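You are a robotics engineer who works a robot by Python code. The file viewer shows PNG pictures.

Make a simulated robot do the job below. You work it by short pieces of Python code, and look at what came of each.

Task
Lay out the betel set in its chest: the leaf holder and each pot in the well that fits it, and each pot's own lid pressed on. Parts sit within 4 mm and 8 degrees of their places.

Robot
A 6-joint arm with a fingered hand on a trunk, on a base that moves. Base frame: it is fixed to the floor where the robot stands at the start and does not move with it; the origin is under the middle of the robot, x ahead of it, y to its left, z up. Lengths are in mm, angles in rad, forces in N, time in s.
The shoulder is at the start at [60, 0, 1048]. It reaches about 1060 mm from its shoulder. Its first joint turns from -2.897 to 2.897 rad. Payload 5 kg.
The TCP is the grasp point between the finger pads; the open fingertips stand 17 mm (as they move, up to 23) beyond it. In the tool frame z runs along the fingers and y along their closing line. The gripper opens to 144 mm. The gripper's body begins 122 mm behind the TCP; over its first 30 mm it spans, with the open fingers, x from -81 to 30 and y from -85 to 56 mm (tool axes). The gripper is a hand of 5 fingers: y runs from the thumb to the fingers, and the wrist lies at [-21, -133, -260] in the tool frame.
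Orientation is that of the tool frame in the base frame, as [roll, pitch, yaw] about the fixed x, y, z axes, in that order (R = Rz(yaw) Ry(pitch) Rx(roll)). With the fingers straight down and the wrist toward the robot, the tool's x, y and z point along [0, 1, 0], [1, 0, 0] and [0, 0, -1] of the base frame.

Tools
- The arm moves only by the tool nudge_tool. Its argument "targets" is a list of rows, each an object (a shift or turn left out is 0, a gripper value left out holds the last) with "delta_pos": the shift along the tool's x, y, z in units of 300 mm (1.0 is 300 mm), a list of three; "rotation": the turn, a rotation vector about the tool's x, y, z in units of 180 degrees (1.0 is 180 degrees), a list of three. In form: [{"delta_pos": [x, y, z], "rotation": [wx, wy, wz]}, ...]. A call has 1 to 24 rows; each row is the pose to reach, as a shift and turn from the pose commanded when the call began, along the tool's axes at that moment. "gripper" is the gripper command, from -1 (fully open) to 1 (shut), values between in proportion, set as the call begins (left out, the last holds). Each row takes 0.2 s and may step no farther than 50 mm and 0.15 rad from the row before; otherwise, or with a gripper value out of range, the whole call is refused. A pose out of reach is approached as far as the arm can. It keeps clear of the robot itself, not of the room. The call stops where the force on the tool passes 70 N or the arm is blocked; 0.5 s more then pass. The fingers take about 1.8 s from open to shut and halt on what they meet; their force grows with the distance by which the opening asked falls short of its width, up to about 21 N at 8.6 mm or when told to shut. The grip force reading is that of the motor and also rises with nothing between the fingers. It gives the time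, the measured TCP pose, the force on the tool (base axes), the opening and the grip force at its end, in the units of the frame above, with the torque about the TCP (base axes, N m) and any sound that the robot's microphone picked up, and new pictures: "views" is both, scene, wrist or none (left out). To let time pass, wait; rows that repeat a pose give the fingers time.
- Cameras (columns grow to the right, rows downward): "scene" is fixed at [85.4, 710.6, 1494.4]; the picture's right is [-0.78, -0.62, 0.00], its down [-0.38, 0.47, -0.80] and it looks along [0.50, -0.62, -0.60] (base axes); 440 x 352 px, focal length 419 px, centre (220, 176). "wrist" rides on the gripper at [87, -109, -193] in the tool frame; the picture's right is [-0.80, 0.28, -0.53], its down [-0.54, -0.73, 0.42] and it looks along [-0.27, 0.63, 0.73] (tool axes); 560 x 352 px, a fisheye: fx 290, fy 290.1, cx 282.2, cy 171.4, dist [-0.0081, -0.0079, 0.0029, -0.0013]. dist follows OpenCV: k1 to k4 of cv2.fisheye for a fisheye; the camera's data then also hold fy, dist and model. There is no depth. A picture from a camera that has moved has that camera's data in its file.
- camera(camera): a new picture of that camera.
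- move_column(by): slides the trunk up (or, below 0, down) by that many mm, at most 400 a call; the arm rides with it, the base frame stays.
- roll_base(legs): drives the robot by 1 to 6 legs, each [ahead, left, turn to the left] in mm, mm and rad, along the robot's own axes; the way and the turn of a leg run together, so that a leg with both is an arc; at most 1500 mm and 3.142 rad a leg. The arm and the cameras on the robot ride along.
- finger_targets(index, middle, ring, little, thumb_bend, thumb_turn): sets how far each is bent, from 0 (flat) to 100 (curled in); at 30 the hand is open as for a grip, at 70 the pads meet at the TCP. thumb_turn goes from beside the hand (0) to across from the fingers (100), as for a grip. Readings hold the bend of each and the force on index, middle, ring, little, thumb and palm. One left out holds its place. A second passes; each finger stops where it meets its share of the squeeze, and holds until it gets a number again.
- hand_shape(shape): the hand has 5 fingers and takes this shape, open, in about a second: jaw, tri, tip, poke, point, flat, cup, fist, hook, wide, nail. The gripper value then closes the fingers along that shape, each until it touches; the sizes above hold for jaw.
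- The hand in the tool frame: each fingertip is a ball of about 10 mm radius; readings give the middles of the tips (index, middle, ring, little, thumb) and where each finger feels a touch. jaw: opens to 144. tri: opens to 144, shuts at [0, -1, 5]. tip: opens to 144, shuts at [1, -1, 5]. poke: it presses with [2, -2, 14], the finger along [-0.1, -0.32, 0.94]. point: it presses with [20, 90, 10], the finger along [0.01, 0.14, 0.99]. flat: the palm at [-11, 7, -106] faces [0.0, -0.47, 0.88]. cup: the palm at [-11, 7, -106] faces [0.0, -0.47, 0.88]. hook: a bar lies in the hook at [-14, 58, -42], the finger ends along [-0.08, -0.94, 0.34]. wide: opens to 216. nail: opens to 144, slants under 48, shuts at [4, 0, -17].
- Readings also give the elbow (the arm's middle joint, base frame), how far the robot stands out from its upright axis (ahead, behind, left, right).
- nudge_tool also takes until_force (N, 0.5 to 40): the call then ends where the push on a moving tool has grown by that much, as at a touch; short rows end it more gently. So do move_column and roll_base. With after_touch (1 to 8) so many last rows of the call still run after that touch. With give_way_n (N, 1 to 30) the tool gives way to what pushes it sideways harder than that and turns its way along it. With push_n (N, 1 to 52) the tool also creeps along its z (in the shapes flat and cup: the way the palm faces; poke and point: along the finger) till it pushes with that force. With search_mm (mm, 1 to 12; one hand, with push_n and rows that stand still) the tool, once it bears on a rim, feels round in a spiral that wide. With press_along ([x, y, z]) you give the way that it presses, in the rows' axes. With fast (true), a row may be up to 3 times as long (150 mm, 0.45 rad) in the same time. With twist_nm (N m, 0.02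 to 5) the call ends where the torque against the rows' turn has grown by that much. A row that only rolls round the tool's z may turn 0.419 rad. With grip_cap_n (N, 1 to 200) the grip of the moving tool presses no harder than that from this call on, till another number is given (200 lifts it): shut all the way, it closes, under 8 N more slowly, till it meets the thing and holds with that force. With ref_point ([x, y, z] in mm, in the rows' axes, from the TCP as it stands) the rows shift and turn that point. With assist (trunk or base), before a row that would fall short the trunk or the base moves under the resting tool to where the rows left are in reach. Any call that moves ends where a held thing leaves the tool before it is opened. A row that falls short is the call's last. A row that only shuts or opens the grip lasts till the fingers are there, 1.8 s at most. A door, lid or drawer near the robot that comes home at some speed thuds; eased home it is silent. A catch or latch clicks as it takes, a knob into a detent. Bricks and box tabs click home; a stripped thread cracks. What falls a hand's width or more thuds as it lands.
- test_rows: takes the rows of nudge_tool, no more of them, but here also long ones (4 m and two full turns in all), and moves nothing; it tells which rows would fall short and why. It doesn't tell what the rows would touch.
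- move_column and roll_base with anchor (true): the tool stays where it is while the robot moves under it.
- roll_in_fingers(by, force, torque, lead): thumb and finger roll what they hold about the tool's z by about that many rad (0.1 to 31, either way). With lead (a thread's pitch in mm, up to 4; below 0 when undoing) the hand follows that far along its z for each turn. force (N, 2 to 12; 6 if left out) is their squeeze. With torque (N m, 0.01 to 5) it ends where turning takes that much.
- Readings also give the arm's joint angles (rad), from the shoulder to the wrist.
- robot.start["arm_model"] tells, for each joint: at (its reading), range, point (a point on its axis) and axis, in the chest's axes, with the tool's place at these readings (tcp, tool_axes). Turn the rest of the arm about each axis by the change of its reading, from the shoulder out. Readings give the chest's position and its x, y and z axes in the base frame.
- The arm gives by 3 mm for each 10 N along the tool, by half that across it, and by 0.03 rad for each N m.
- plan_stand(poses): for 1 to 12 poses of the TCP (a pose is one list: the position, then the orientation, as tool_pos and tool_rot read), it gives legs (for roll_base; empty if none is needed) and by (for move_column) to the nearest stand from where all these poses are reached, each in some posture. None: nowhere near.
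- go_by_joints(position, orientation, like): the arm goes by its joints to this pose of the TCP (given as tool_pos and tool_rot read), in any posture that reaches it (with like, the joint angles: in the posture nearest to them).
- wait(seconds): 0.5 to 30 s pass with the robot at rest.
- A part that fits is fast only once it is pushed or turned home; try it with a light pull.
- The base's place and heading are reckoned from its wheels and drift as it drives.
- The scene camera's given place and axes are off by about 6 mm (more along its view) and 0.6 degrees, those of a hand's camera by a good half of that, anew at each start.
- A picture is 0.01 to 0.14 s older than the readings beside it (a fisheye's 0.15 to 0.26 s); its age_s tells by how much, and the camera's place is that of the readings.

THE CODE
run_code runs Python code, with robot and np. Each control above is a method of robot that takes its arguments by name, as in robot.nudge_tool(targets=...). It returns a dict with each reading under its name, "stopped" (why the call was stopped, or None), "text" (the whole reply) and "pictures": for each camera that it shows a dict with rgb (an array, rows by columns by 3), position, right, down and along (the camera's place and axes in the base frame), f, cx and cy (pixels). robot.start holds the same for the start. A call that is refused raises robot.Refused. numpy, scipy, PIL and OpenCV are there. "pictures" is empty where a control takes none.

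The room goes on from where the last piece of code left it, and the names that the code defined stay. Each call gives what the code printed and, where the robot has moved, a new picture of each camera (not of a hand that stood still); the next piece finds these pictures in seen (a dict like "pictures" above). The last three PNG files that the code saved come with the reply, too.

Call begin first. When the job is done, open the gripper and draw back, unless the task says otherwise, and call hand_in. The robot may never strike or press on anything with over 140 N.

Request:
begin()

```text
The code runs in /workdir/runs/start0.
clock: 0.0
tool_pos: [453.6, -251.0, 1071.3]
tool_rot: [3.14, -0.001, 1.573]
contact_force: [0.1, 0.8, -0.3]
ft_torque: [-0.02, 0.03, -0.02]
opening: 143.9
grip_force: 0.0
shape: jaw
bend: [30.0, 30.0, 30.0, 30.0, 30.0, 97.0]
finger forces: [0.0, 0.1, 0.0, 0.0, 0.0, 0.0]
fingertips: [[9.0, 81.0, 4.3], [-16.1, 82.0, 5.7], [-38.7, 83.6, 0.3], [-61.5, 80.3, -26.0], [-0.3, -82.7, 2.7]]
joint angles: [0.81, -0.195, 0.0, 2.032, 0.293, 1.072, -1.368]
elbow: [41.1, 22.3, 1405.8]
trunk travel left (down, up): [-457.0, 133.0]
robot x, y, heading: [3.0, -1.3, -0.002]
stands out: [560.0, 319.0, 319.0, 340.0]
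chest position: [-0.5, 0.4, 1048.0]
chest axes: [[1.0, 0.0, -0.0003], [0.0, 1.0, 0.0001], [0.0003, -0.0001, 1.0]]
at 0 s; pictures: scene, wrist
```

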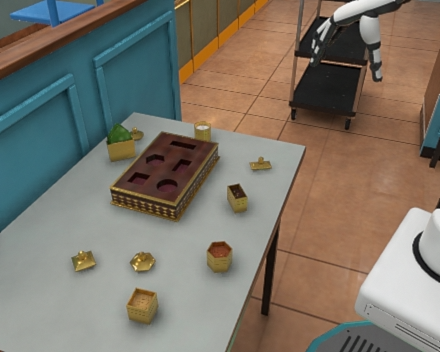

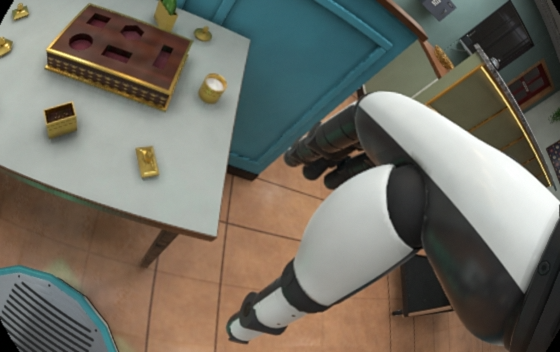

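```python
from PIL import Image
import cv2, json
s=robot.start
for k,v in s.items():
    if k!='pictures': print(k, v)
for c,p in s['pictures'].items():
    print(c,{k:(v if k!='rgb' else v.shape) for k,v in p.items()})
def up(rgb,name,k=3,box=None):
    a=rgb if box is None else rgb[box[1]:box[3],box[0]:box[2]]
    Image.fromarray(a).resize((int(a.shape[1]*k),int(a.shape[0]*k)),Image.BICUBIC).save(name)
up(s['pictures']['scene']['rgb'],'a.png',4,(40,90,320,340))
up(s['pictures']['wrist']['rgb'],'b.png',4,(0,0,280,250))
```

```text
stopped None
text clock: 0.0
tool_pos: [453.6, -251.0, 1071.3]
tool_rot: [3.14, -0.001, 1.573]
contact_force: [0.1, 0.8, -0.3]
ft_torque: [-0.02, 0.03, -0.02]
opening: 143.9
grip_force: 0.0
shape: jaw
bend: [30.0, 30.0, 30.0, 30.0, 30.0, 97.0]
finger forces: [0.0, 0.1, 0.0, 0.0, 0.0, 0.0]
fingertips: [[9.0, 81.0, 4.3], [-16.1, 82.0, 5.7], [-38.7, 83.6, 0.3], [-61.5, 80.3, -26.0], [-0.3, -82.7, 2.7]]
joint angles: [0.81, -0.195, 0.0, 2.032, 0.293, 1.072, -1.368]
elbow: [41.1, 22.3, 1405.8]
trunk travel left (down, up): [-457.0, 133.0]
robot x, y, heading: [3.0, -1.3, -0.002]
stands out: [560.0, 319.0, 319.0, 340.0]
chest position: [-0.5, 0.4, 1048.0]
chest axes: [[1.0, 0.0, -0.0003], [0.0, 1.0, 0.0001], [0.0003, -0.0001, 1.0]]
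clock 0.0
tool_pos [453.6, -251.0, 1071.3]
tool_rot [3.14, -0.001, 1.573]
contact_force [0.1, 0.8, -0.3]
ft_torque [-0.02, 0.03, -0.02]
opening 143.9
grip_force 0.0
shape jaw
bend [30.0, 30.0, 30.0, 30.0, 30.0, 97.0]
finger forces [0.0, 0.1, 0.0, 0.0, 0.0, 0.0]
fingertips [[9.0, 81.0, 4.3], [-16.1, 82.0, 5.7], [-38.7, 83.6, 0.3], [-61.5, 80.3, -26.0], [-0.3, -82.7, 2.7]]
joint angles [0.81, -0.195, 0.0, 2.032, 0.293, 1.072, -1.368]
elbow [41.1, 22.3, 1405.8]
trunk travel left (down, up) [-457.0, 133.0]
robot x, y, heading [3.0, -1.3, -0.002]
stands out [560.0, 319.0, 319.0, 340.0]
chest position [-0.5, 0.4, 1048.0]
chest axes [[1.0, 0.0, -0.0003], [0.0, 1.0, 0.0001], [0.0003, -0.0001, 1.0]]
arm_model {'at': [0.81036, -0.19565, 0.0, 2.03156, 0.29391, 1.07111, -1.36869], 'range': [[-2.86234, 2.86234], [-1.46608, 2.05949], [0.0, 0.0], [0.03491, 2.56563], [-2.86234, 2.86234], [-2.86234, 2.86234], [-3.00197, 3.00197]], 'point': [[59.7, 0.1, -171.4], [59.7, 0.2, 0.3], [45.4, 15.1, 104.3], [38.6, 22.2, 354.8], [133.0, -77.0, 358.3], [318.6, -272.1, 285.3], [360.7, -272.1, 229.4]], 'axis': [[0.0003, -0.0001, -1.0], [0.7246, 0.6892, 0.0001], [0.0, 0.0, 0.0], [0.7246, 0.6892, 0.0001], [0.6652, -0.6993, -0.2616], [0.9785, 0.1738, 0.1113], [0.602, -0.0001, -0.7985]], 'slides': [False, False, False, False, False, False, False], 'tcp': [452.0, -250.8, 25.1], 'tool_axes': [[0.0, 1.0, -0.0001], [1.0, 0.0, 0.0003], [0.0003, -0.0001, -1.0]]}
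scene {'position': array([  85.4,  710.6, 1494.4]), 'right': array([-0.7821, -0.6232,  0.    ]), 'down': array([-0.3758,  0.4717, -0.7977]), 'along': array([ 0.4971, -0.6239, -0.6031]), 'f': 419.0, 'cx': 220.0, 'cy': 176.0, 'age_s': 0.021, 'rgb': (352, 440, 3)}
wrist {'position': array([ 342.2, -164.2, 1265.1]), 'right': array([ 0.2848, -0.7961,  0.5339]), 'down': array([-0.7257, -0.5431, -0.4225]), 'along': array([ 0.6263, -0.2672, -0.7324]), 'f': 290.0, 'cx': 282.2, 'cy': 171.4, 'fy': 290.1, 'dist': array([-0.0081, -0.0079,  0.0029, -0.0013]), 'model': 'fisheye', 'age_s': 0.231, 'rgb': (352, 560, 3)}
at 0 s; pictures: a.png, b.png
```

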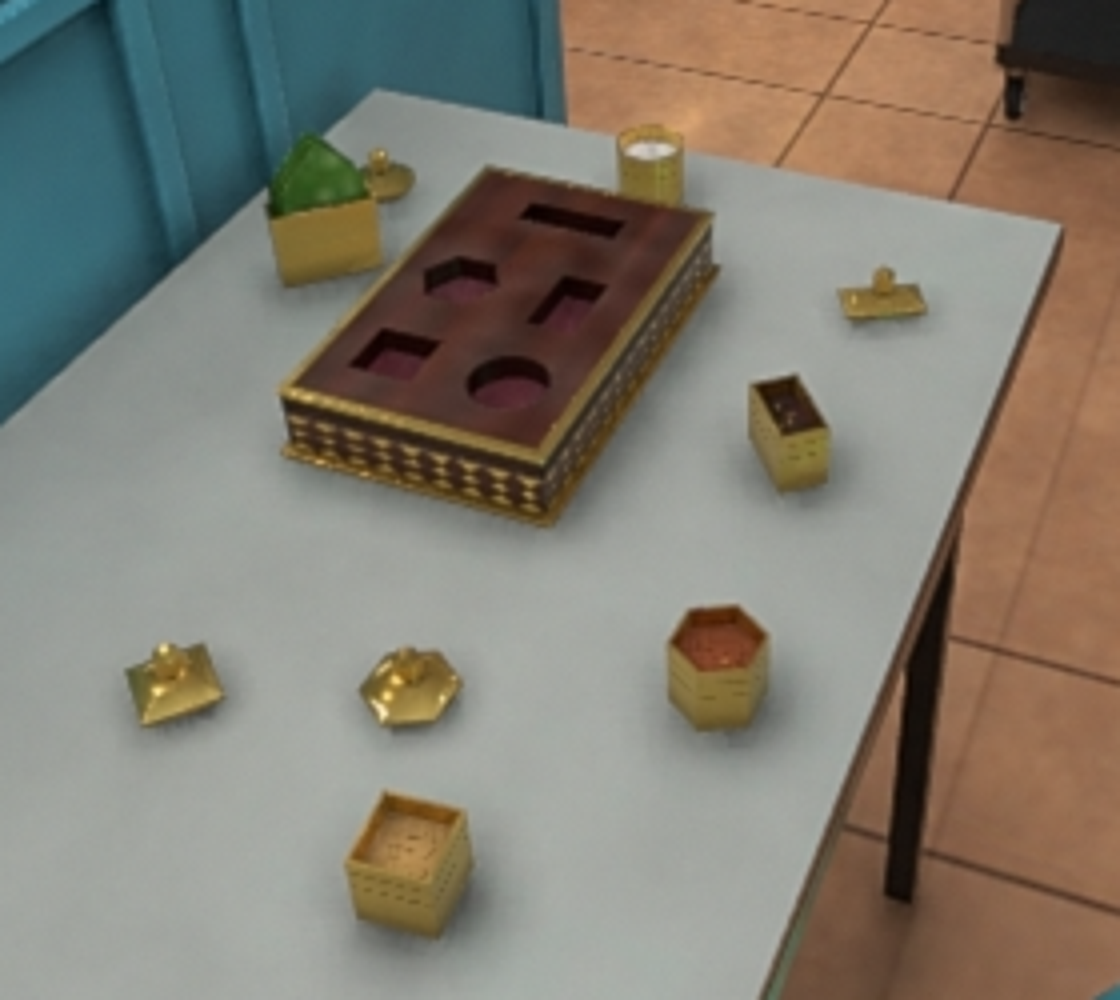

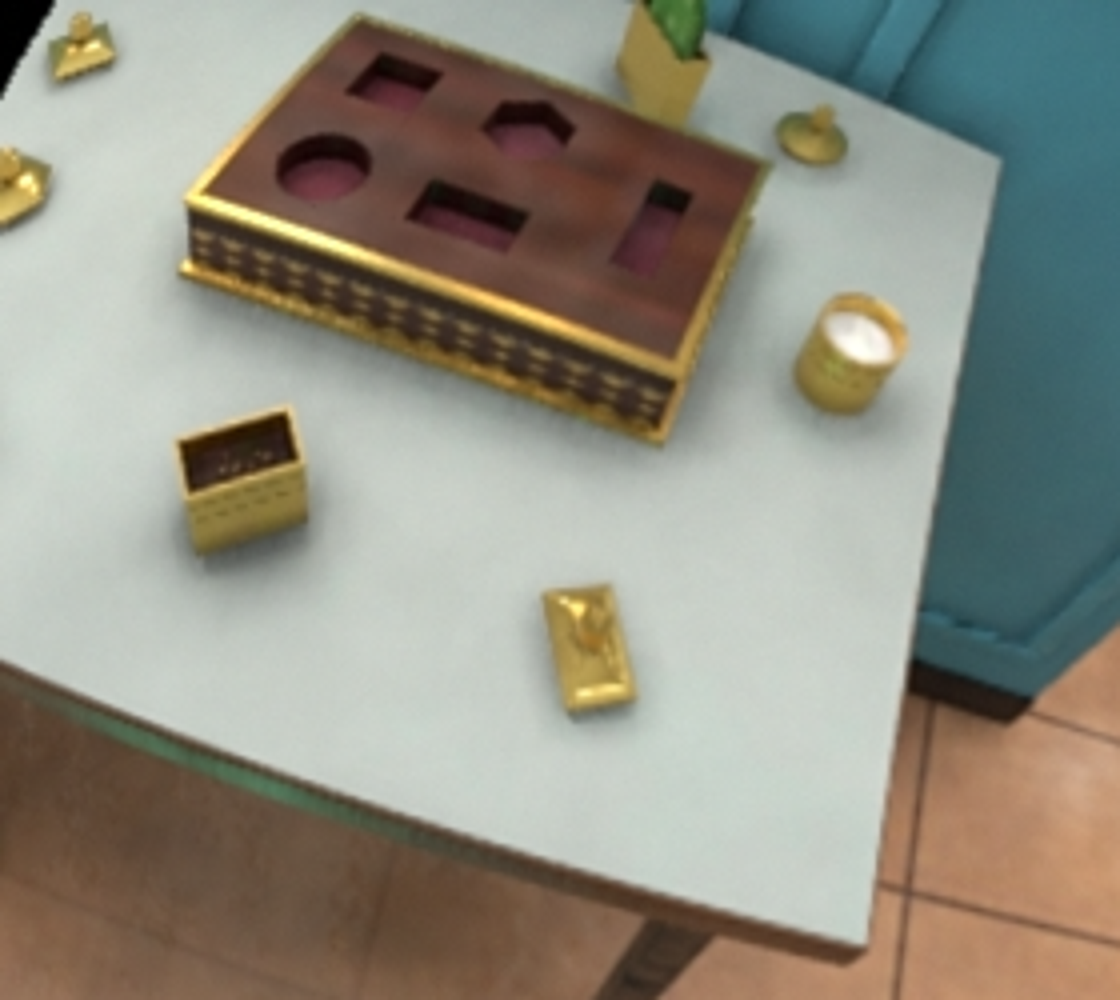

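```python
from scipy.spatial.transform import Rotation as Rot
from scipy.optimize import least_squares
import time
np.set_printoptions(precision=2,suppress=True,linewidth=150)
def camR(p): return np.array([p['right'],p['down'],p['along']],float)  # rows
def ray(p,u,v):
    if p.get('model')=='fisheye':
        x=(u-p['cx'])/p['f']; y=(v-p['cy'])/p['fy']; td=np.hypot(x,y); k=p['dist']; t=td
        for _ in range(10): t=td/(1+k[0]*t**2+k[1]*t**4+k[2]*t**6+k[3]*t**8)
        d=np.array([np.sin(t)*x/max(td,1e-9),np.sin(t)*y/max(td,1e-9),np.cos(t)])
    else:
        d=np.array([(u-p['cx'])/p['f'],(v-p['cy'])/p['f'],1.]); d/=np.linalg.norm(d)
    return camR(p).T@d
def proj(p,X):
    X=np.atleast_2d(np.array(X,float)); c=(X-p['position'])@camR(p).T
    if p.get('model')=='fisheye':
        r=np.hypot(c[:,0],c[:,1]); t=np.arctan2(r,c[:,2]); k=p['dist']
        td=t*(1+k[0]*t**2+k[1]*t**4+k[2]*t**6+k[3]*t**8); r=np.maximum(r,1e-9)
        return np.c_[p['cx']+p['f']*td*c[:,0]/r,p['cy']+p['fy']*td*c[:,1]/r]
    return np.c_[p['cx']+p['f']*c[:,0]/c[:,2],p['cy']+p['f']*c[:,1]/c[:,2]]
def onz(p,u,v,z):
    d=ray(p,u,v); o=np.array(p['position']); return o+d*(z-o[2])/d[2]
def tri(obs):
    A=np.zeros((3,3));b=np.zeros(3)
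    for p,u,v in obs:
        d=ray(p,u,v);M=np.eye(3)-np.outer(d,d);A+=M;b+=M@p['position']
    X=np.linalg.solve(A,b)
    return X,[float(np.linalg.norm(proj(p,X)[0]-[u,v])) for p,u,v in obs]
S0=s['pictures']['scene'];W0=s['pictures']['wrist']
def sa(x,y): return (S0,40+(x+.5)/4-.5,90+(y+.5)/4-.5)
def wb(x,y): return (W0,(x+.5)/4-.5,(y+.5)/4-.5)
pts={'tabNR':((1062,226),(866,945)),'tabFR':((377,90),(1001,158)),
'chestNL':((543,463),(187,200)),'chestNR':((714,213),(681,372)),'chestFR':((487,167),(772,162)),'chestFL':((279,391),(357,14)),
'baseNL':((555,525),(180,270)),'baseNR':((719,268),(664,443)),
'rectlidknob':((883,277),(593,632)),'roundlidknob':((378,158),(823,115)),'roundpot':((651,143),(862,328)),'sqlidknob':((168,657),(82,24)),
'rectpot':((790,404),(240,450)),'wround':((509,382),(324,167)),'wsq':((396,353),(395,82)),'whex':((460,278),(529,130)),'wrect':((567,303),(468,215)),'wleaf':((573,220),(652,228))}
for k,(a,b) in pts.items():
    print(k,*tri([sa(*a),wb(*b)]))
```

```text
tabNR [ 531.58 -259.49  817.35] [1.8520357696434069, 3.163888492826379]
tabFR [1089.45  -88.69  810.41] [2.030997134881346, 2.2465593429898028]
chestNL [615.02 206.52 859.3 ] [1.4544789433591736, 1.8276917293655046]
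chestNR [696.57 -53.54 864.15] [2.006993942291521, 3.0553663513328253]
chestFR [865.25  -0.5  861.83] [2.0850537014453727, 2.650211265178668]
chestFL [782.6  259.6  860.08] [1.9106306836900304, 2.0651492814230896]
baseNL [608.4  207.49 815.78] [1.3107299114103073, 1.604366795192027]
baseNR [695.82 -58.98 815.17] [2.129835526134715, 3.1263481406799407]
rectlidknob [577.6  -93.14 839.42] [2.8665634280803762, 4.74338739885144]
roundlidknob [969.17  14.24 836.69] [2.292223300058199, 2.6423960940361417]
roundpot [ 797.78 -105.01  858.14] [2.273384025688777, 3.238063374828874]
sqlidknob [682.2  421.51 835.02] [1.7187072174377094, 1.5919592517169927]
rectpot [535.87  74.02 858.28] [1.818809351387214, 2.743463741544869]
wround [678.22 167.99 861.62] [2.0924567069324076, 2.6545399458073358]
wsq [752.42 191.72 862.13] [2.1246014770576696, 2.5105071861233035]
whex [778.73 110.32 861.65] [2.4602534900068864, 3.0826509599069376]
wrect [704.48  87.34 862.63] [2.277820237474702, 3.081427789318006]
wleaf [766.72  13.82 862.96] [2.369368283593359, 3.2423070014378133]
at 0 s; pictures: none, as the robot has not moved
```

```python
for k,(x,y,z) in {'hexpot':(719,640,858),'sqpot':(409,835,858),'hexlid':(407,662,836),'leafA':(287,286,815),'leafB':(383,265,815),'tabedge':(765,995,815),'tabfar':(0,425,815)}.items():
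    print(k,onz(*sa(x,y),z))
def ortho(p,z,x0,x1,y0,y1,res=1.0):
    # picture: up = +x, left = +y
    xs=np.arange(x1,x0,-res);ys=np.arange(y1,y0,-res)
    Y,X=np.meshgrid(ys,xs)
    uv=proj(p,np.c_[X.ravel(),Y.ravel(),np.full(X.size,z)]).astype(np.float32)
    return cv2.remap(p['rgb'],uv[:,0].reshape(X.shape),uv[:,1].reshape(X.shape),cv2.INTER_CUBIC)
Image.fromarray(ortho(S0,815,200,1150,-350,750)).save('a.png')
print(robot.test_rows.__doc__)
print([m for m in dir(robot) if not m.startswith('_')])
```

```text
hexpot [455.49 248.17 858.  ]
sqpot [491.23 429.02 858.  ]
hexlid [585.83 345.58 836.  ]
leafA [928.41 144.32 815.  ]
leafB [895.11  84.25 815.  ]
tabedge [332.04 370.04 815.  ]
tabfar [950.32 357.36 815.  ]
None
['Refused', 'start']
at 0 s; pictures: a.png
```

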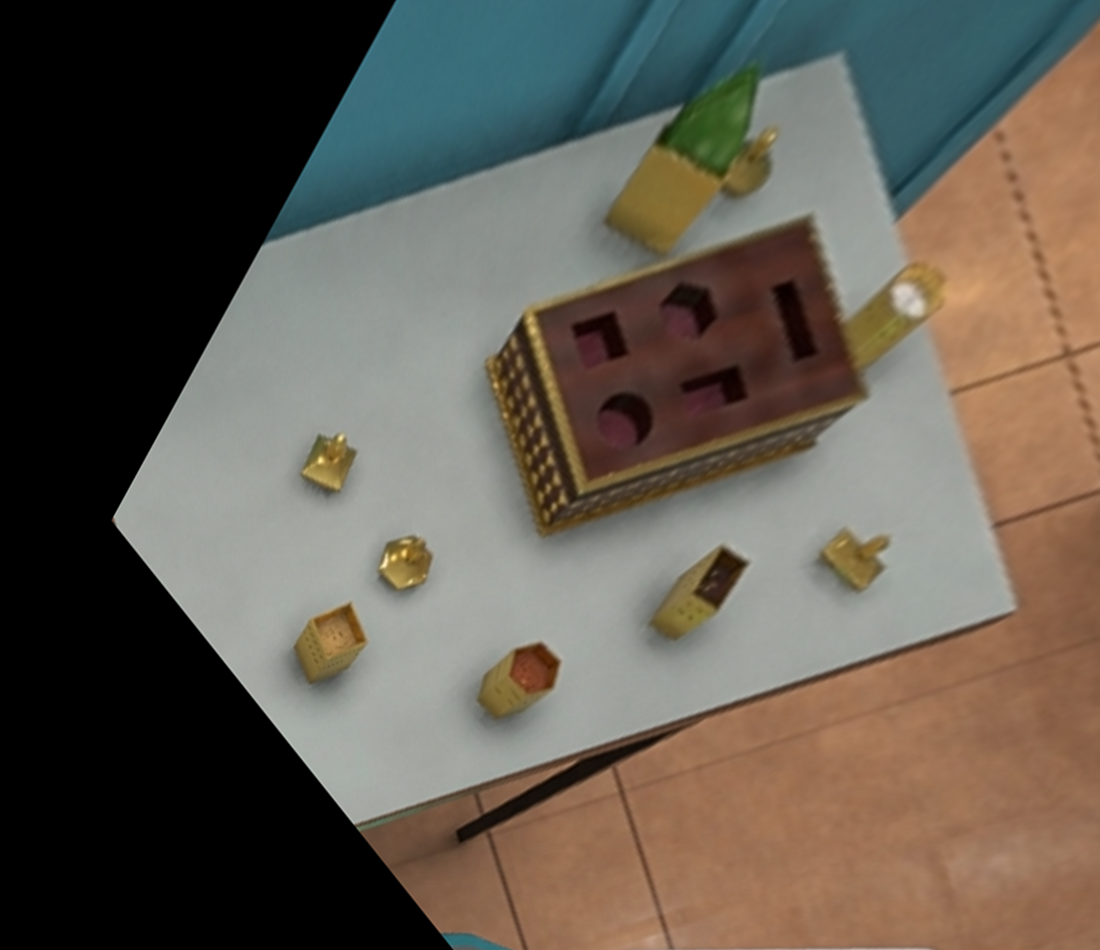

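```python
last=dict(s)
def Rof(r): return Rot.from_euler('xyz',r['tool_rot']).as_matrix()
def Pof(r): return np.array(r['tool_pos'],float)
def Rdown(deg):  # tool y along heading deg, z down
    a=np.radians(deg); y=np.array([np.cos(a),np.sin(a),0]); z=np.array([0,0,-1.]); return np.c_[np.cross(y,z),y,z]
def mkrows(P,R,step=40,astep=0.12,n=None,base=None):
    P0,R0=base if base is not None else (Pof(last),Rof(last))
    d=R0.T@(np.array(P,float)-P0); w=Rot.from_matrix(R0.T@R).as_rotvec()
    if n is None: n=int(max(1,np.ceil(np.linalg.norm(d)/step),np.ceil(np.linalg.norm(w)/astep)))
    return [{'delta_pos':list(map(float,d*(i/n)/300)),'rotation':list(map(float,w*(i/n)/np.pi))} for i in range(1,n+1)]
def test(P,R):
    r=robot.test_rows(targets=mkrows(P,R,n=1)); return r['text']
for nm,P,h in [('roundlid',(969,14,840),0),('leaf',(920,110,860),-29),('leafwell',(767,14,880),-72.6),('roundpot',(798,-105,850),0),('sqpot',(491,429,850),30),('hexpot',(455,248,850),20),('rectpot',(536,74,850),55),('sqlid',(682,421,840),30),('hexwell',(779,110,880),17),('sqwell',(752,192,880),17)]:
    print(nm,test(P,Rdown(h)),'\n')
```

```text
roundlid would fall short: row 1 (row 1: the arm is stretched; short by 11.0 mm and 0.0 rad; no clear posture reaches the last pose from here; it does with the base 100.0 mm ahead and 0.0 to the left; it does with the tool turned by [0.0, -0.262, 0.0] rad about the base axes; with assist the robot looks for a place from which the rows are in reach)
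fingertips at the last pose, as now bent (base frame): [[1049.0, 21.0, 835.0], [1050.0, -4.0, 834.0], [1051.0, -27.0, 840.0], [1048.0, -49.0, 866.0], [885.0, 13.0, 837.0]] 

leaf every row is in reach
fingertips at the last pose, as now bent (base frame): [[994.0, 77.0, 855.0], [983.0, 55.0, 854.0], [973.0, 34.0, 860.0], [959.0, 17.0, 886.0], [847.0, 149.0, 857.0]] 

leafwell every row is in reach
fingertips at the last pose, as now bent (base frame): [[799.0, -62.0, 875.0], [775.0, -70.0, 874.0], [753.0, -78.0, 880.0], [732.0, -81.0, 906.0], [741.0, 92.0, 877.0]] 

roundpot every row is in reach
fingertips at the last pose, as now bent (base frame): [[878.0, -97.0, 845.0], [879.0, -122.0, 844.0], [880.0, -145.0, 850.0], [877.0, -167.0, 876.0], [714.0, -106.0, 847.0]] 

sqpot every row is in reach
fingertips at the last pose, as now bent (base frame): [[557.0, 477.0, 845.0], [570.0, 456.0, 844.0], [582.0, 436.0, 850.0], [591.0, 416.0, 876.0], [419.0, 387.0, 847.0]] 

hexpot every row is in reach
fingertips at the last pose, as now bent (base frame): [[528.0, 284.0, 845.0], [537.0, 261.0, 844.0], [546.0, 239.0, 850.0], [550.0, 218.0, 876.0], [376.0, 220.0, 848.0]] 

rectpot every row is in reach
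fingertips at the last pose, as now bent (base frame): [[574.0, 145.0, 845.0], [595.0, 131.0, 844.0], [615.0, 119.0, 850.0], [631.0, 104.0, 876.0], [487.0, 6.0, 848.0]] 

sqlid every row is in reach
fingertips at the last pose, as now bent (base frame): [[748.0, 468.0, 835.0], [761.0, 447.0, 834.0], [773.0, 428.0, 840.0], [782.0, 407.0, 866.0], [610.0, 379.0, 837.0]] 

hexwell every row is in reach
fingertips at the last pose, as now bent (base frame): [[853.0, 141.0, 875.0], [861.0, 118.0, 874.0], [869.0, 96.0, 880.0], [873.0, 74.0, 906.0], [699.0, 85.0, 877.0]] 

sqwell every row is in reach
fingertips at the last pose, as now bent (base frame): [[826.0, 223.0, 875.0], [835.0, 200.0, 874.0], [842.0, 178.0, 880.0], [846.0, 156.0, 906.0], [672.0, 167.0, 877.0]]
at 0 s; pictures: scene, wrist
```

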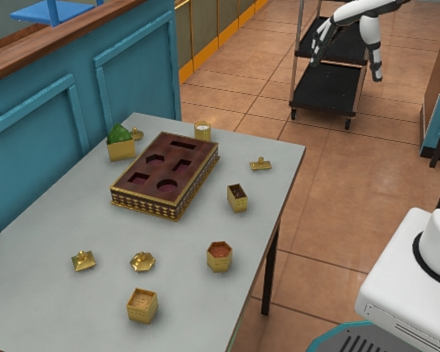

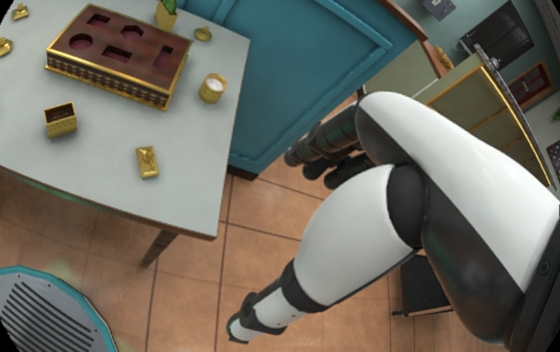

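```python
def upd(r):
    global last
    last=r; return r
def brief(r=None):
    r=r or last
    print('pos',r['tool_pos'],'rot',r['tool_rot'],'F',r['contact_force'],'T',r['ft_torque'],'open',r['opening'],'gf',r['grip_force'],'ff',r['finger forces'],'stopped',r['stopped'])
Z={'delta_pos':[0,0,0],'rotation':[0,0,0]}
def grip(g,n=1,**k):
    return upd(robot.nudge_tool(targets=[Z]*n,gripper=float(g),**k))
ims=[]
for sh in ['tri','tip']:
    upd(robot.hand_shape(shape=sh)); print(sh,last['opening'],last['fingertips'])
    for g in [0,0.2,0.4,0.6,0.8,0.9]:
        grip(g,2,views='wrist' if g in (0.4,0.8) else 'none'); print(g,last['opening'],last['fingertips'],last['bend'])
        if last['pictures']: ims.append(last['pictures']['wrist']['rgb'])
Image.fromarray(np.vstack([np.hstack(ims[:2]),np.hstack(ims[2:])])).save('a.png')
print(last['text'])
```

```text
tri 142.3 [[11.7, 81.4, 5.1], [-12.8, 81.5, 6.0], [-35.7, -10.1, -75.3], [-52.2, -13.2, -78.7], [-0.3, -82.7, 2.7]]
0 71.2 [[11.4, 45.3, 5.4], [-12.4, 45.4, 6.6], [-34.8, -10.0, -79.1], [-50.9, -11.5, -87.4], [-0.1, -48.9, 4.4]] [50.0, 50.0, 95.0, 96.0, 51.0, 100.0]
0.2 56.3 [[12.2, 38.4, 5.4], [-11.9, 38.3, 6.3], [-34.8, -10.0, -79.1], [-52.6, -11.4, -88.7], [-0.1, -40.1, 3.7]] [54.0, 54.0, 95.0, 96.0, 54.0, 100.0]
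0.4 43.5 [[12.5, 31.2, 5.2], [-13.2, 32.5, 5.7], [-34.8, -10.0, -79.1], [-52.6, -11.4, -88.7], [0.4, -32.9, 3.8]] [58.0, 58.0, 95.0, 96.0, 58.0, 100.0]
0.6 29.6 [[12.5, 24.2, 6.5], [-12.6, 24.1, 4.8], [-35.9, -10.2, -79.5], [-50.4, -12.3, -87.9], [0.1, -25.1, 3.8]] [62.0, 62.0, 95.0, 96.0, 61.0, 100.0]
0.8 16.4 [[11.2, 16.1, 4.9], [-11.9, 16.5, 4.9], [-35.8, -9.6, -79.2], [-51.8, -12.1, -88.6], [0.0, -15.4, 2.7]] [67.0, 67.0, 96.0, 97.0, 65.0, 100.0]
0.9 7.3 [[12.7, 14.6, 6.3], [-12.0, 13.8, 6.2], [-35.2, -10.1, -78.4], [-51.6, -11.5, -87.2], [-0.4, -14.9, 3.2]] [67.0, 68.0, 95.0, 96.0, 68.0, 100.0]
tip 130.0 [[2.0, 81.0, 3.7], [-12.3, -7.2, -62.7], [-35.2, -10.1, -78.4], [-51.6, -11.5, -87.2], [-0.6, -80.7, 3.2]]
0 71.9 [[0.3, 45.6, 5.4], [-12.0, -4.9, -67.2], [-34.6, -10.2, -77.8], [-51.8, -11.8, -88.4], [0.0, -47.0, 3.6]] [50.0, 93.0, 95.0, 96.0, 50.0, 100.0]
0.2 58.9 [[-0.5, 38.9, 4.9], [-14.0, -5.9, -66.7], [-35.4, -10.4, -78.8], [-51.8, -11.8, -88.4], [0.4, -40.4, 4.0]] [54.0, 93.0, 95.0, 96.0, 53.0, 100.0]
0.4 42.8 [[0.5, 31.1, 5.4], [-12.5, -5.1, -66.7], [-35.4, -10.4, -78.8], [-52.2, -11.0, -88.4], [-0.2, -32.5, 5.5]] [58.0, 93.0, 95.0, 96.0, 59.0, 100.0]
0.6 28.1 [[0.8, 22.9, 4.7], [-11.5, -5.5, -68.1], [-35.2, -10.3, -79.7], [-52.3, -11.7, -88.9], [0.1, -23.8, 4.3]] [63.0, 94.0, 96.0, 97.0, 63.0, 100.0]
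0.8 14.3 [[1.5, 16.9, 5.1], [-11.5, -5.5, -68.1], [-35.2, -10.3, -79.7], [-52.3, -11.7, -88.9], [0.5, -18.6, 4.1]] [66.0, 93.0, 96.0, 97.0, 66.0, 100.0]
0.9 5.8 [[0.6, 13.4, 5.9], [-12.1, -4.8, -67.3], [-34.4, -9.1, -79.2], [-51.5, -11.9, -88.4], [0.7, -15.2, 4.6]] [67.0, 93.0, 95.0, 96.0, 68.0, 100.0]
clock: 19.7
tool_pos: [453.8, -251.2, 1071.1]
tool_rot: [3.14, -0.001, 1.573]
contact_force: [-0.6, -0.5, 0.4]
mean force: [0.21, 0.03, 0.04]
ft_torque: [-0.05, -0.01, 0.03]
opening: 5.8
grip_force: 0.1
shape: tip
bend: [67.0, 93.0, 95.0, 96.0, 68.0, 100.0]
finger forces: [0.0, 0.0, 0.0, 0.1, 0.0, 0.0]
fingertips: [[0.6, 13.4, 5.9], [-12.1, -4.8, -67.3], [-34.4, -9.1, -79.2], [-51.5, -11.9, -88.4], [0.7, -15.2, 4.6]]
joint angles: [0.81, -0.195, 0.0, 2.032, 0.293, 1.072, -1.368]
elbow: [41.1, 22.3, 1405.8]
joints allow a turn about the tool's z of: [3.491, -1.396]
trunk travel left (down, up): [-457.0, 133.0]
robot x, y, heading: [3.0, -1.3, -0.002]
stands out: [513.0, 319.0, 319.0, 340.0]
chest position: [-0.5, 0.4, 1048.0]
chest axes: [[1.0, 0.0, -0.0003], [0.0, 1.0, 0.0002], [0.0003, -0.0002, 1.0]]
at 20 s; pictures: scene, wrist, a.png
```

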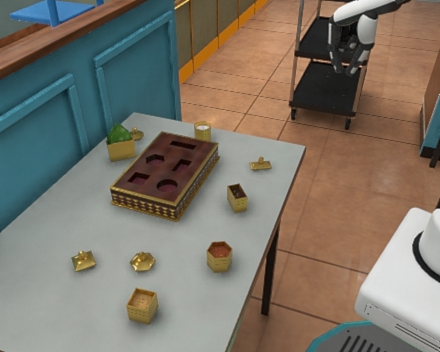

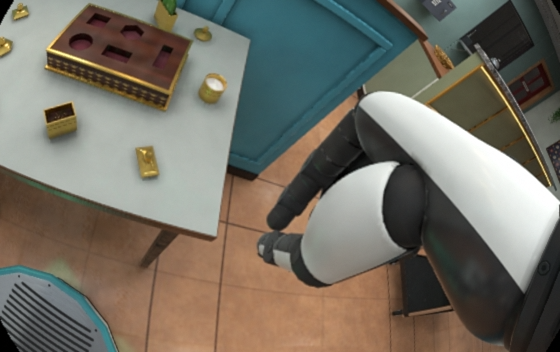

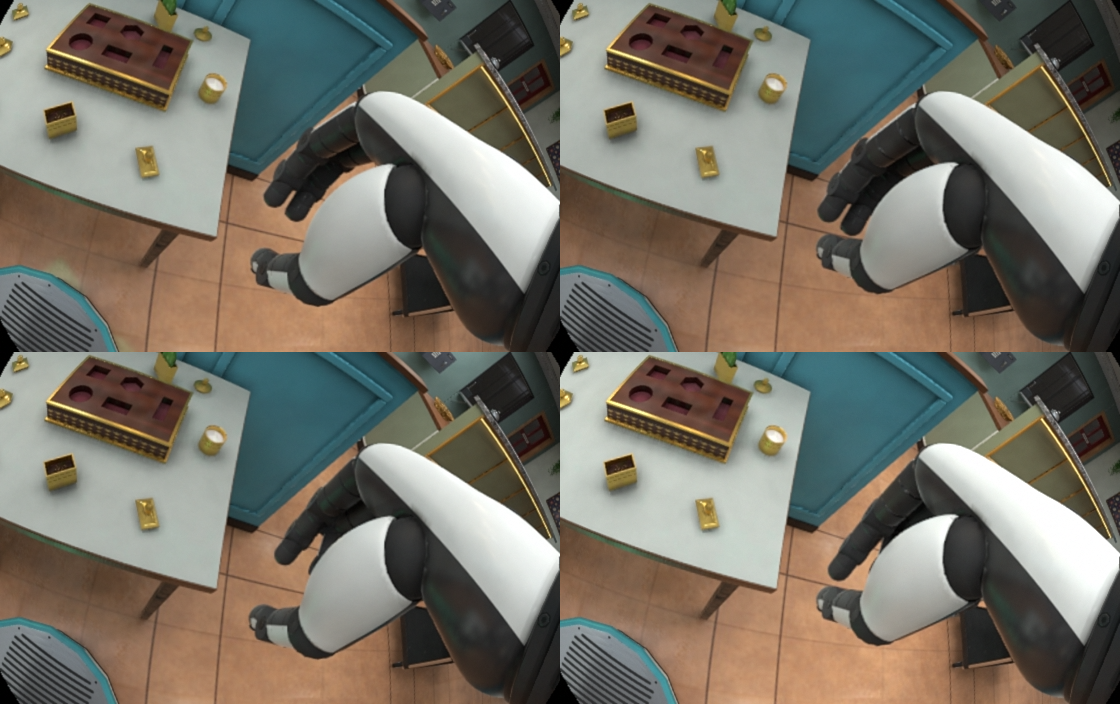

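```python
import pickle
views=[]
def move(P,R,step=40,astep=0.12,check=False,**k):
    rows=mkrows(P,R,step,astep)
    if check:
        t=robot.test_rows(targets=mkrows(P,R,n=1))['text']
        if not t.startswith('every'): 
            print('NOT REACH',t); return None
    while len(rows)>24:
        r=upd(robot.nudge_tool(targets=rows[:24],**k))
        if r['stopped']: print('STOP',r['stopped']); return r
        rows=mkrows(P,R,step,astep)
    r=upd(robot.nudge_tool(targets=rows,**k))
    if r['stopped']: print('STOP',r['stopped'])
    return r
def snap(tag='',cam='wrist'):
    upd(robot.wait(seconds=0.5))
    r=robot.camera(camera=cam); p=dict(r['pictures'][cam]); p['tag']=tag; p['tp']=Pof(last); p['tR']=Rof(last); p['cam']=cam
    if cam=='wrist': views.append(p)
    return p
def lookpose(T,h,z,off=(85,50),tilt=None):
    R=Rdown(h); P=np.array([T[0],T[1],z])-R[:,0]*off[0]-R[:,1]*off[1]; return P,R
def sheet(ps,name,cols=2,k=1,box=None):
    a=[p['rgb'] if box is None else p['rgb'][box[1]:box[3],box[0]:box[2]] for p in ps]
    while len(a)%cols: a.append(a[0]*0)
    up(np.vstack([np.hstack(a[i:i+cols]) for i in range(0,len(a),cols)]),name,k)
C=(740,103)
grip(0.6)
for h,z,off in [(0,1030,(95,70)),(-40,990,(90,50)),(-75,990,(90,50)),(20,990,(90,50))]:
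    P,R=lookpose(C,h,z,off)
    if move(P,R,check=True) is None: continue
    snap('chest'); brief(); print(last['joint angles'],last['elbow'],last['chest position'])
sheet(views,'a.png',2,1.5)
```

```text
pos [670.1, 7.9, 1031.0] rot [3.141, -0.001, 1.573] F [-1.1, 0.4, 0.0] T [0.03, -0.04, -0.01] open 26.5 gf 0.0 ff [0.0, 0.0, 0.1, 0.1, 0.0, 0.0] stopped None
[0.03, 0.11, 0.0, 1.81, -0.14, 0.67, -0.223] [137.5, -3.2, 1392.9] [1.8, -0.2, 1046.4]
pos [644.1, 65.0, 989.0] rot [-3.138, 0.006, 0.868] F [-0.2, -0.4, 0.0] T [-0.02, -0.02, 0.02] open 26.5 gf 0.0 ff [0.1, 0.1, 0.1, 0.0, 0.0, 0.0] stopped None
[-0.281, 0.175, 0.0, 1.831, -0.984, 1.031, 1.098] [155.1, 29.7, 1387.8] [1.8, 0.1, 1046.4]
pos [639.5, 129.7, 990.7] rot [3.141, -0.004, 0.258] F [0.7, -0.3, -0.4] T [0.02, -0.02, -0.02] open 26.5 gf 0.1 ff [0.1, 0.1, 0.0, 0.0, 0.0, 0.0] stopped None
[-0.45, 0.421, 0.0, 1.497, -1.154, 1.682, 1.424] [222.1, 76.8, 1352.2] [1.1, 1.8, 1047.6]
pos [725.0, 0.4, 989.7] rot [3.14, -0.001, 1.922] F [0.2, 0.1, 0.4] T [0.01, 0.0, 0.01] open 26.5 gf 0.0 ff [0.0, 0.0, 0.0, 0.1, 0.0, 0.1] stopped None
[0.122, 0.337, 0.0, 1.618, 0.278, 0.754, -0.969] [210.6, -20.5, 1371.7] [0.2, 1.1, 1047.5]
at 32 s; pictures: scene, wrist, a.png
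```

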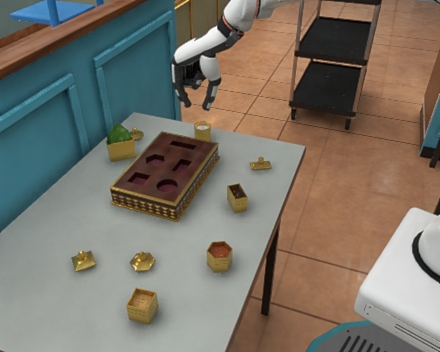

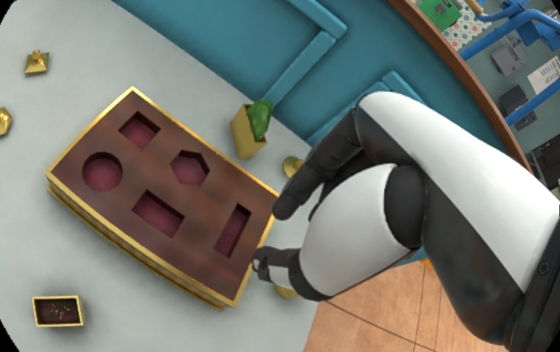

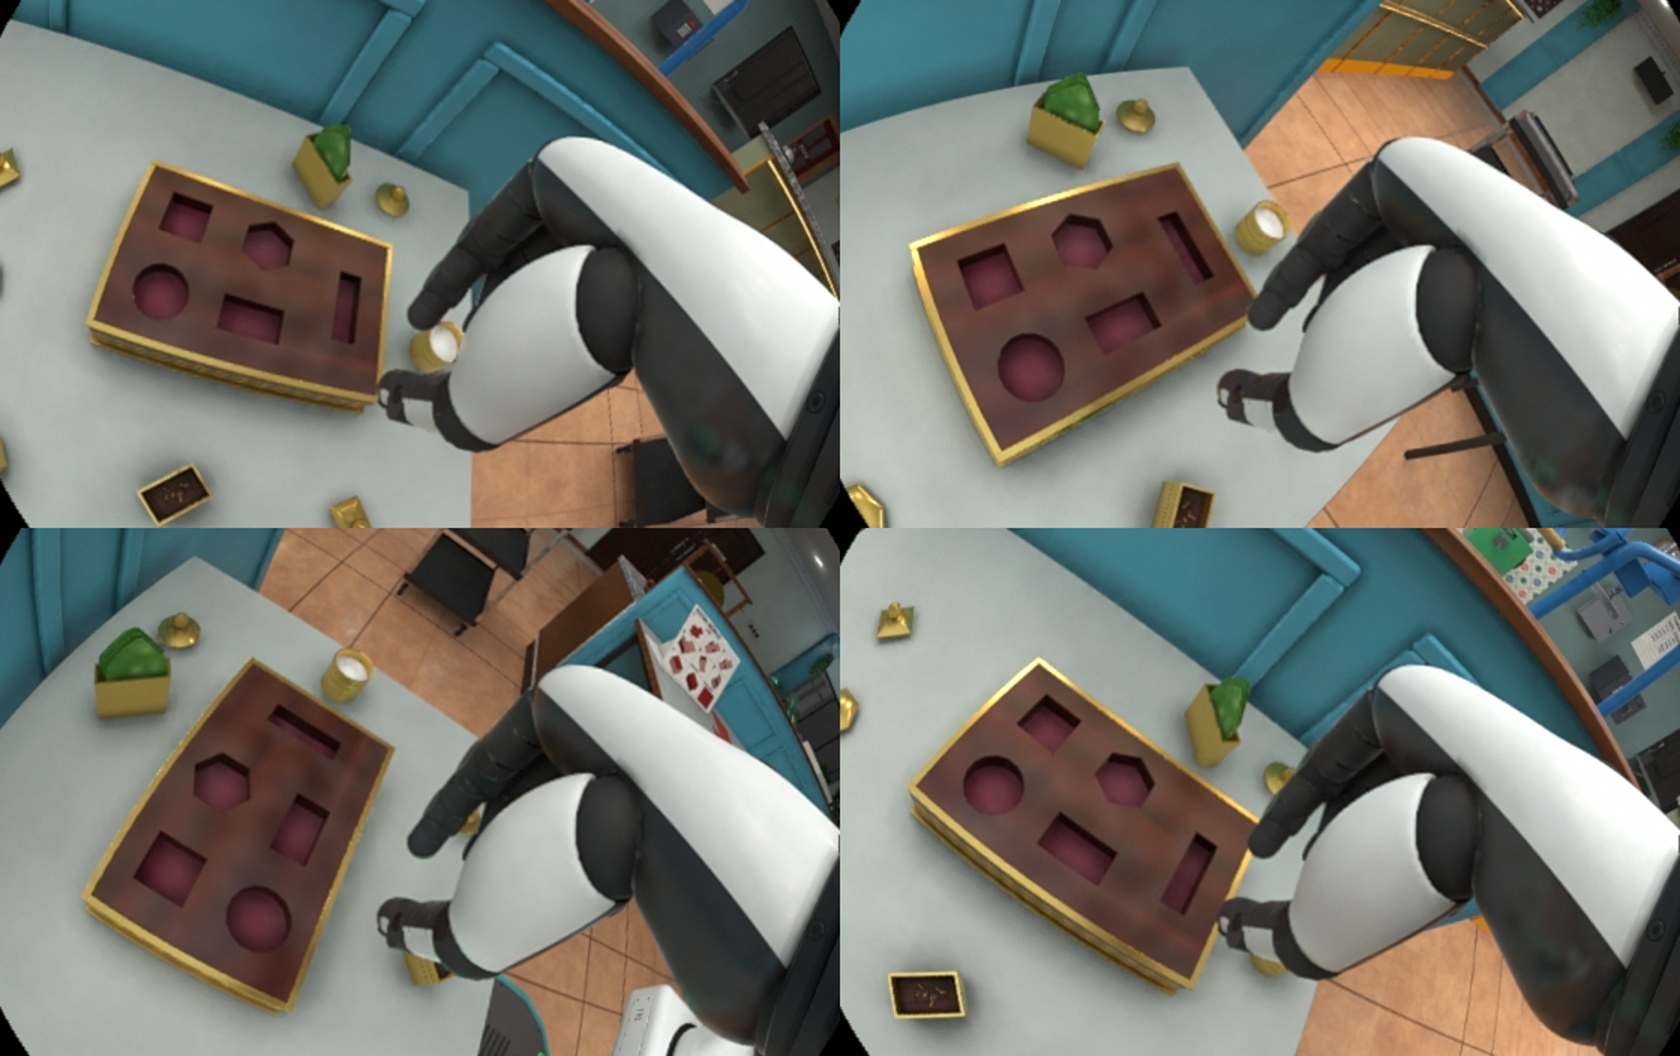

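```python
n0=len(views)
def tilted(h,ax,deg): return Rdown(h)@Rot.from_rotvec(np.radians(deg)*np.array(ax,float)).as_matrix()
for T,h,z,off in [(C,55,990,(90,40)),(C,85,990,(90,40)),(C,17,940,(85,0)),((760,40),0,960,(70,20)),((930,70),-20,1000,(90,80)),((880,0),-60,1000,(90,60)),((800,-100),-20,960,(90,20)),((560,-10),0,950,(90,0))]:
    P,R=lookpose(T,h,z,off)
    if move(P,R,check=True) is None: continue
    snap('chest'); brief(); print(last['joint angles'],last['elbow'],last['chest position'])
sheet(views[n0:],'a.png',2,1.5)
```

```text
pos [790.7, 18.4, 990.0] rot [-3.138, 0.001, 2.528] F [-0.5, -0.1, 1.1] T [0.02, -0.02, 0.01] open 26.5 gf 0.0 ff [0.0, 0.0, 0.0, 0.0, 0.0, 0.0] stopped None
[0.152, 0.733, 0.0, 1.011, 0.241, 1.367, -1.684] [323.4, -43.1, 1285.2] [0.7, 1.0, 1047.5]
NOT REACH would fall short: row 1 (row 1: the arm is stretched; short by 19.0 mm and 0.192 rad; no clear posture reaches the last pose from here; it does with the base 100.0 mm ahead and 0.0 to the left; it does with the tool turned by [0.332, -0.401, 0.0] rad about the base axes; with assist the robot looks for a place from which the rows are in reach)
fingertips at the last pose, as now bent (base frame): [[826.0, 81.0, 984.0], [836.0, 50.0, 1057.0], [859.0, 44.0, 1069.0], [874.0, 40.0, 1078.0], [823.0, 31.0, 986.0]]
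pos [764.0, 22.4, 940.2] rot [-3.142, -0.002, 1.872] F [0.4, 0.2, 0.2] T [0.0, 0.01, 0.02] open 26.5 gf 0.1 ff [0.0, 0.0, 0.1, 0.0, 0.1, 0.0] stopped None
[0.066, 0.475, 0.0, 1.545, 0.267, 0.639, -0.834] [259.5, -10.5, 1342.3] [0.4, 1.2, 1047.5]
pos [740.9, -30.6, 960.9] rot [3.14, -0.001, 1.572] F [-0.6, 0.1, 0.0] T [0.02, -0.01, 0.01] open 26.5 gf 0.1 ff [0.1, 0.0, 0.0, 0.0, 0.1, 0.1] stopped None
[0.096, 0.363, 0.0, 1.658, -0.017, 0.557, -0.328] [222.0, -13.5, 1362.7] [0.3, 1.1, 1047.5]
pos [824.4, 13.3, 999.0] rot [-3.14, 0.0, 1.222] F [-0.8, -0.9, 0.7] T [0.01, 0.03, -0.01] open 26.5 gf 0.1 ff [0.0, 0.1, 0.1, 0.1, 0.1, 0.0] stopped None
[-0.061, 0.569, 0.0, 1.251, -0.586, 0.873, 0.374] [282.2, 13.8, 1323.7] [0.5, 1.3, 1047.5]
pos [771.0, 8.3, 999.9] rot [3.135, 0.0, 0.524] F [0.3, 0.6, 0.3] T [-0.01, 0.03, -0.03] open 26.5 gf 0.1 ff [0.1, 0.0, 0.0, 0.0, 0.0, 0.0] stopped None
[-0.18, 0.579, 0.0, 1.239, -1.061, 1.377, 1.058] [280.5, 41.9, 1324.4] [0.5, 1.5, 1047.5]
pos [749.2, -181.9, 957.7] rot [-3.138, 0.001, 1.22] F [0.5, 0.3, -0.2] T [-0.03, -0.03, -0.02] open 26.5 gf 0.1 ff [0.0, 0.0, 0.0, 0.0, 0.1, 0.0] stopped None
[0.274, 0.443, 0.0, 1.545, -0.244, 0.593, -0.01] [241.9, -51.6, 1349.7] [0.3, 0.7, 1047.5]
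pos [562.2, -96.8, 951.1] rot [3.137, -0.003, 1.571] F [0.4, 0.2, -0.5] T [-0.03, -0.01, 0.0] open 26.5 gf 0.0 ff [0.0, 0.0, 0.0, 0.0, 0.0, 0.0] stopped None
[0.312, -0.052, 0.0, 2.201, 0.368, 0.476, -0.824] [81.8, -2.8, 1402.7] [0.5, 0.2, 1047.9]
at 46 s; pictures: scene, wrist
```

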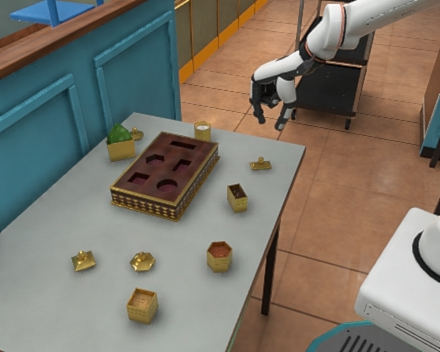

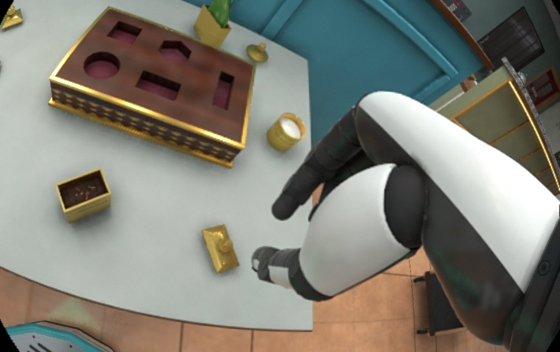

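```python
n1=len(views)
for T,h,z,off in [((560,-10),45,950,(70,20)),((536,74),40,940,(80,-30)),((536,74),-20,950,(80,0)),((500,330),0,950,(100,0)),((520,350),45,950,(90,20)),((560,380),80,950,(90,20)),((630,380),30,930,(80,0)),((630,380),-20,950,(80,0))]:
    P,R=lookpose(T,h,z,off)
    if move(P,R,check=True) is None: continue
    snap('left'); brief(); print(last['joint angles'],last['elbow'],last['chest position'])
sheet(views[n0:n1],'b.png',4,1.2,(0,0,330,352))
sheet(views[n1:],'c.png',4,1.2,(0,0,330,352))
```

```text
pos [595.2, -74.2, 949.8] rot [-3.138, -0.006, 2.35] F [-0.6, -0.5, 0.0] T [-0.01, -0.03, -0.01] open 26.5 gf 0.0 ff [0.0, 0.0, 0.0, 0.0, 0.0, 0.1] stopped None
[0.384, 0.225, 0.0, 1.871, 0.473, 1.08, -1.892] [166.7, -42.8, 1386.1] [0.9, 0.1, 1047.9]
pos [606.4, 29.3, 940.7] rot [3.141, 0.0, 2.281] F [-0.5, 0.5, -0.3] T [0.02, 0.01, 0.03] open 26.5 gf 0.1 ff [0.1, 0.0, 0.0, 0.0, 0.1, 0.1] stopped None
[0.157, 0.168, 0.0, 1.972, 0.565, 0.826, -1.614] [153.7, -13.8, 1388.1] [0.9, 0.4, 1047.9]
pos [510.5, 4.0, 950.5] rot [3.139, 0.0, 1.214] F [-0.8, 0.7, 0.0] T [0.04, -0.02, -0.03] open 26.5 gf 0.1 ff [0.0, 0.1, 0.0, 0.0, 0.1, 0.0] stopped None
[-0.094, -0.246, 0.0, 2.391, -0.754, 0.548, 0.789] [12.7, -4.6, 1398.9] [0.3, 0.5, 1047.9]
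pos [498.1, 228.0, 949.4] rot [-3.137, 0.0, 1.574] F [0.7, 0.2, -0.1] T [0.01, 0.02, 0.02] open 26.5 gf 0.0 ff [0.1, 0.0, 0.0, 0.1, 0.0, 0.1] stopped None
[-0.592, -0.098, 0.0, 2.253, -0.86, 0.625, 0.956] [63.8, 3.4, 1402.7] [-0.8, 1.1, 1047.4]
pos [570.8, 274.1, 949.6] rot [-3.14, 0.004, 2.352] F [0.6, 0.0, 0.3] T [-0.04, 0.01, -0.01] open 26.5 gf 0.0 ff [0.1, 0.1, 0.0, 0.0, 0.0, 0.0] stopped None
[-0.365, 0.143, 0.0, 1.979, 0.414, 0.553, -0.986] [143.5, 31.5, 1395.2] [-0.3, 1.2, 1047.4]
pos [644.9, 342.5, 949.5] rot [3.136, 0.003, 2.97] F [-0.6, -0.9, 0.3] T [0.03, 0.01, 0.02] open 26.5 gf 0.1 ff [0.0, 0.1, 0.0, 0.1, 0.0, 0.1] stopped None
[-0.339, 0.559, 0.0, 1.395, 0.394, 1.126, -1.712] [269.7, 74.6, 1327.5] [2.7, 1.2, 1047.2]
pos [669.8, 312.3, 930.7] rot [-3.137, 0.002, 2.097] F [1.5, -0.5, 0.2] T [-0.05, 0.0, 0.03] open 26.5 gf 0.0 ff [0.1, 0.0, 0.0, 0.0, 0.0, 0.0] stopped None
[-0.422, 0.405, 0.0, 1.674, 0.021, 0.494, -0.344] [217.6, 72.1, 1359.9] [2.5, 1.2, 1047.2]
pos [603.1, 303.9, 948.7] rot [-3.14, -0.004, 1.221] F [0.2, -0.2, -0.5] T [0.02, 0.01, -0.03] open 26.5 gf 0.0 ff [0.0, 0.1, 0.0, 0.0, 0.0, 0.0] stopped None
[-0.675, 0.311, 0.0, 1.758, -1.012, 0.997, 1.206] [175.1, 91.4, 1373.9] [2.2, 1.4, 1047.2]
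at 64 s; pictures: scene, wrist, b.png, c.png
```

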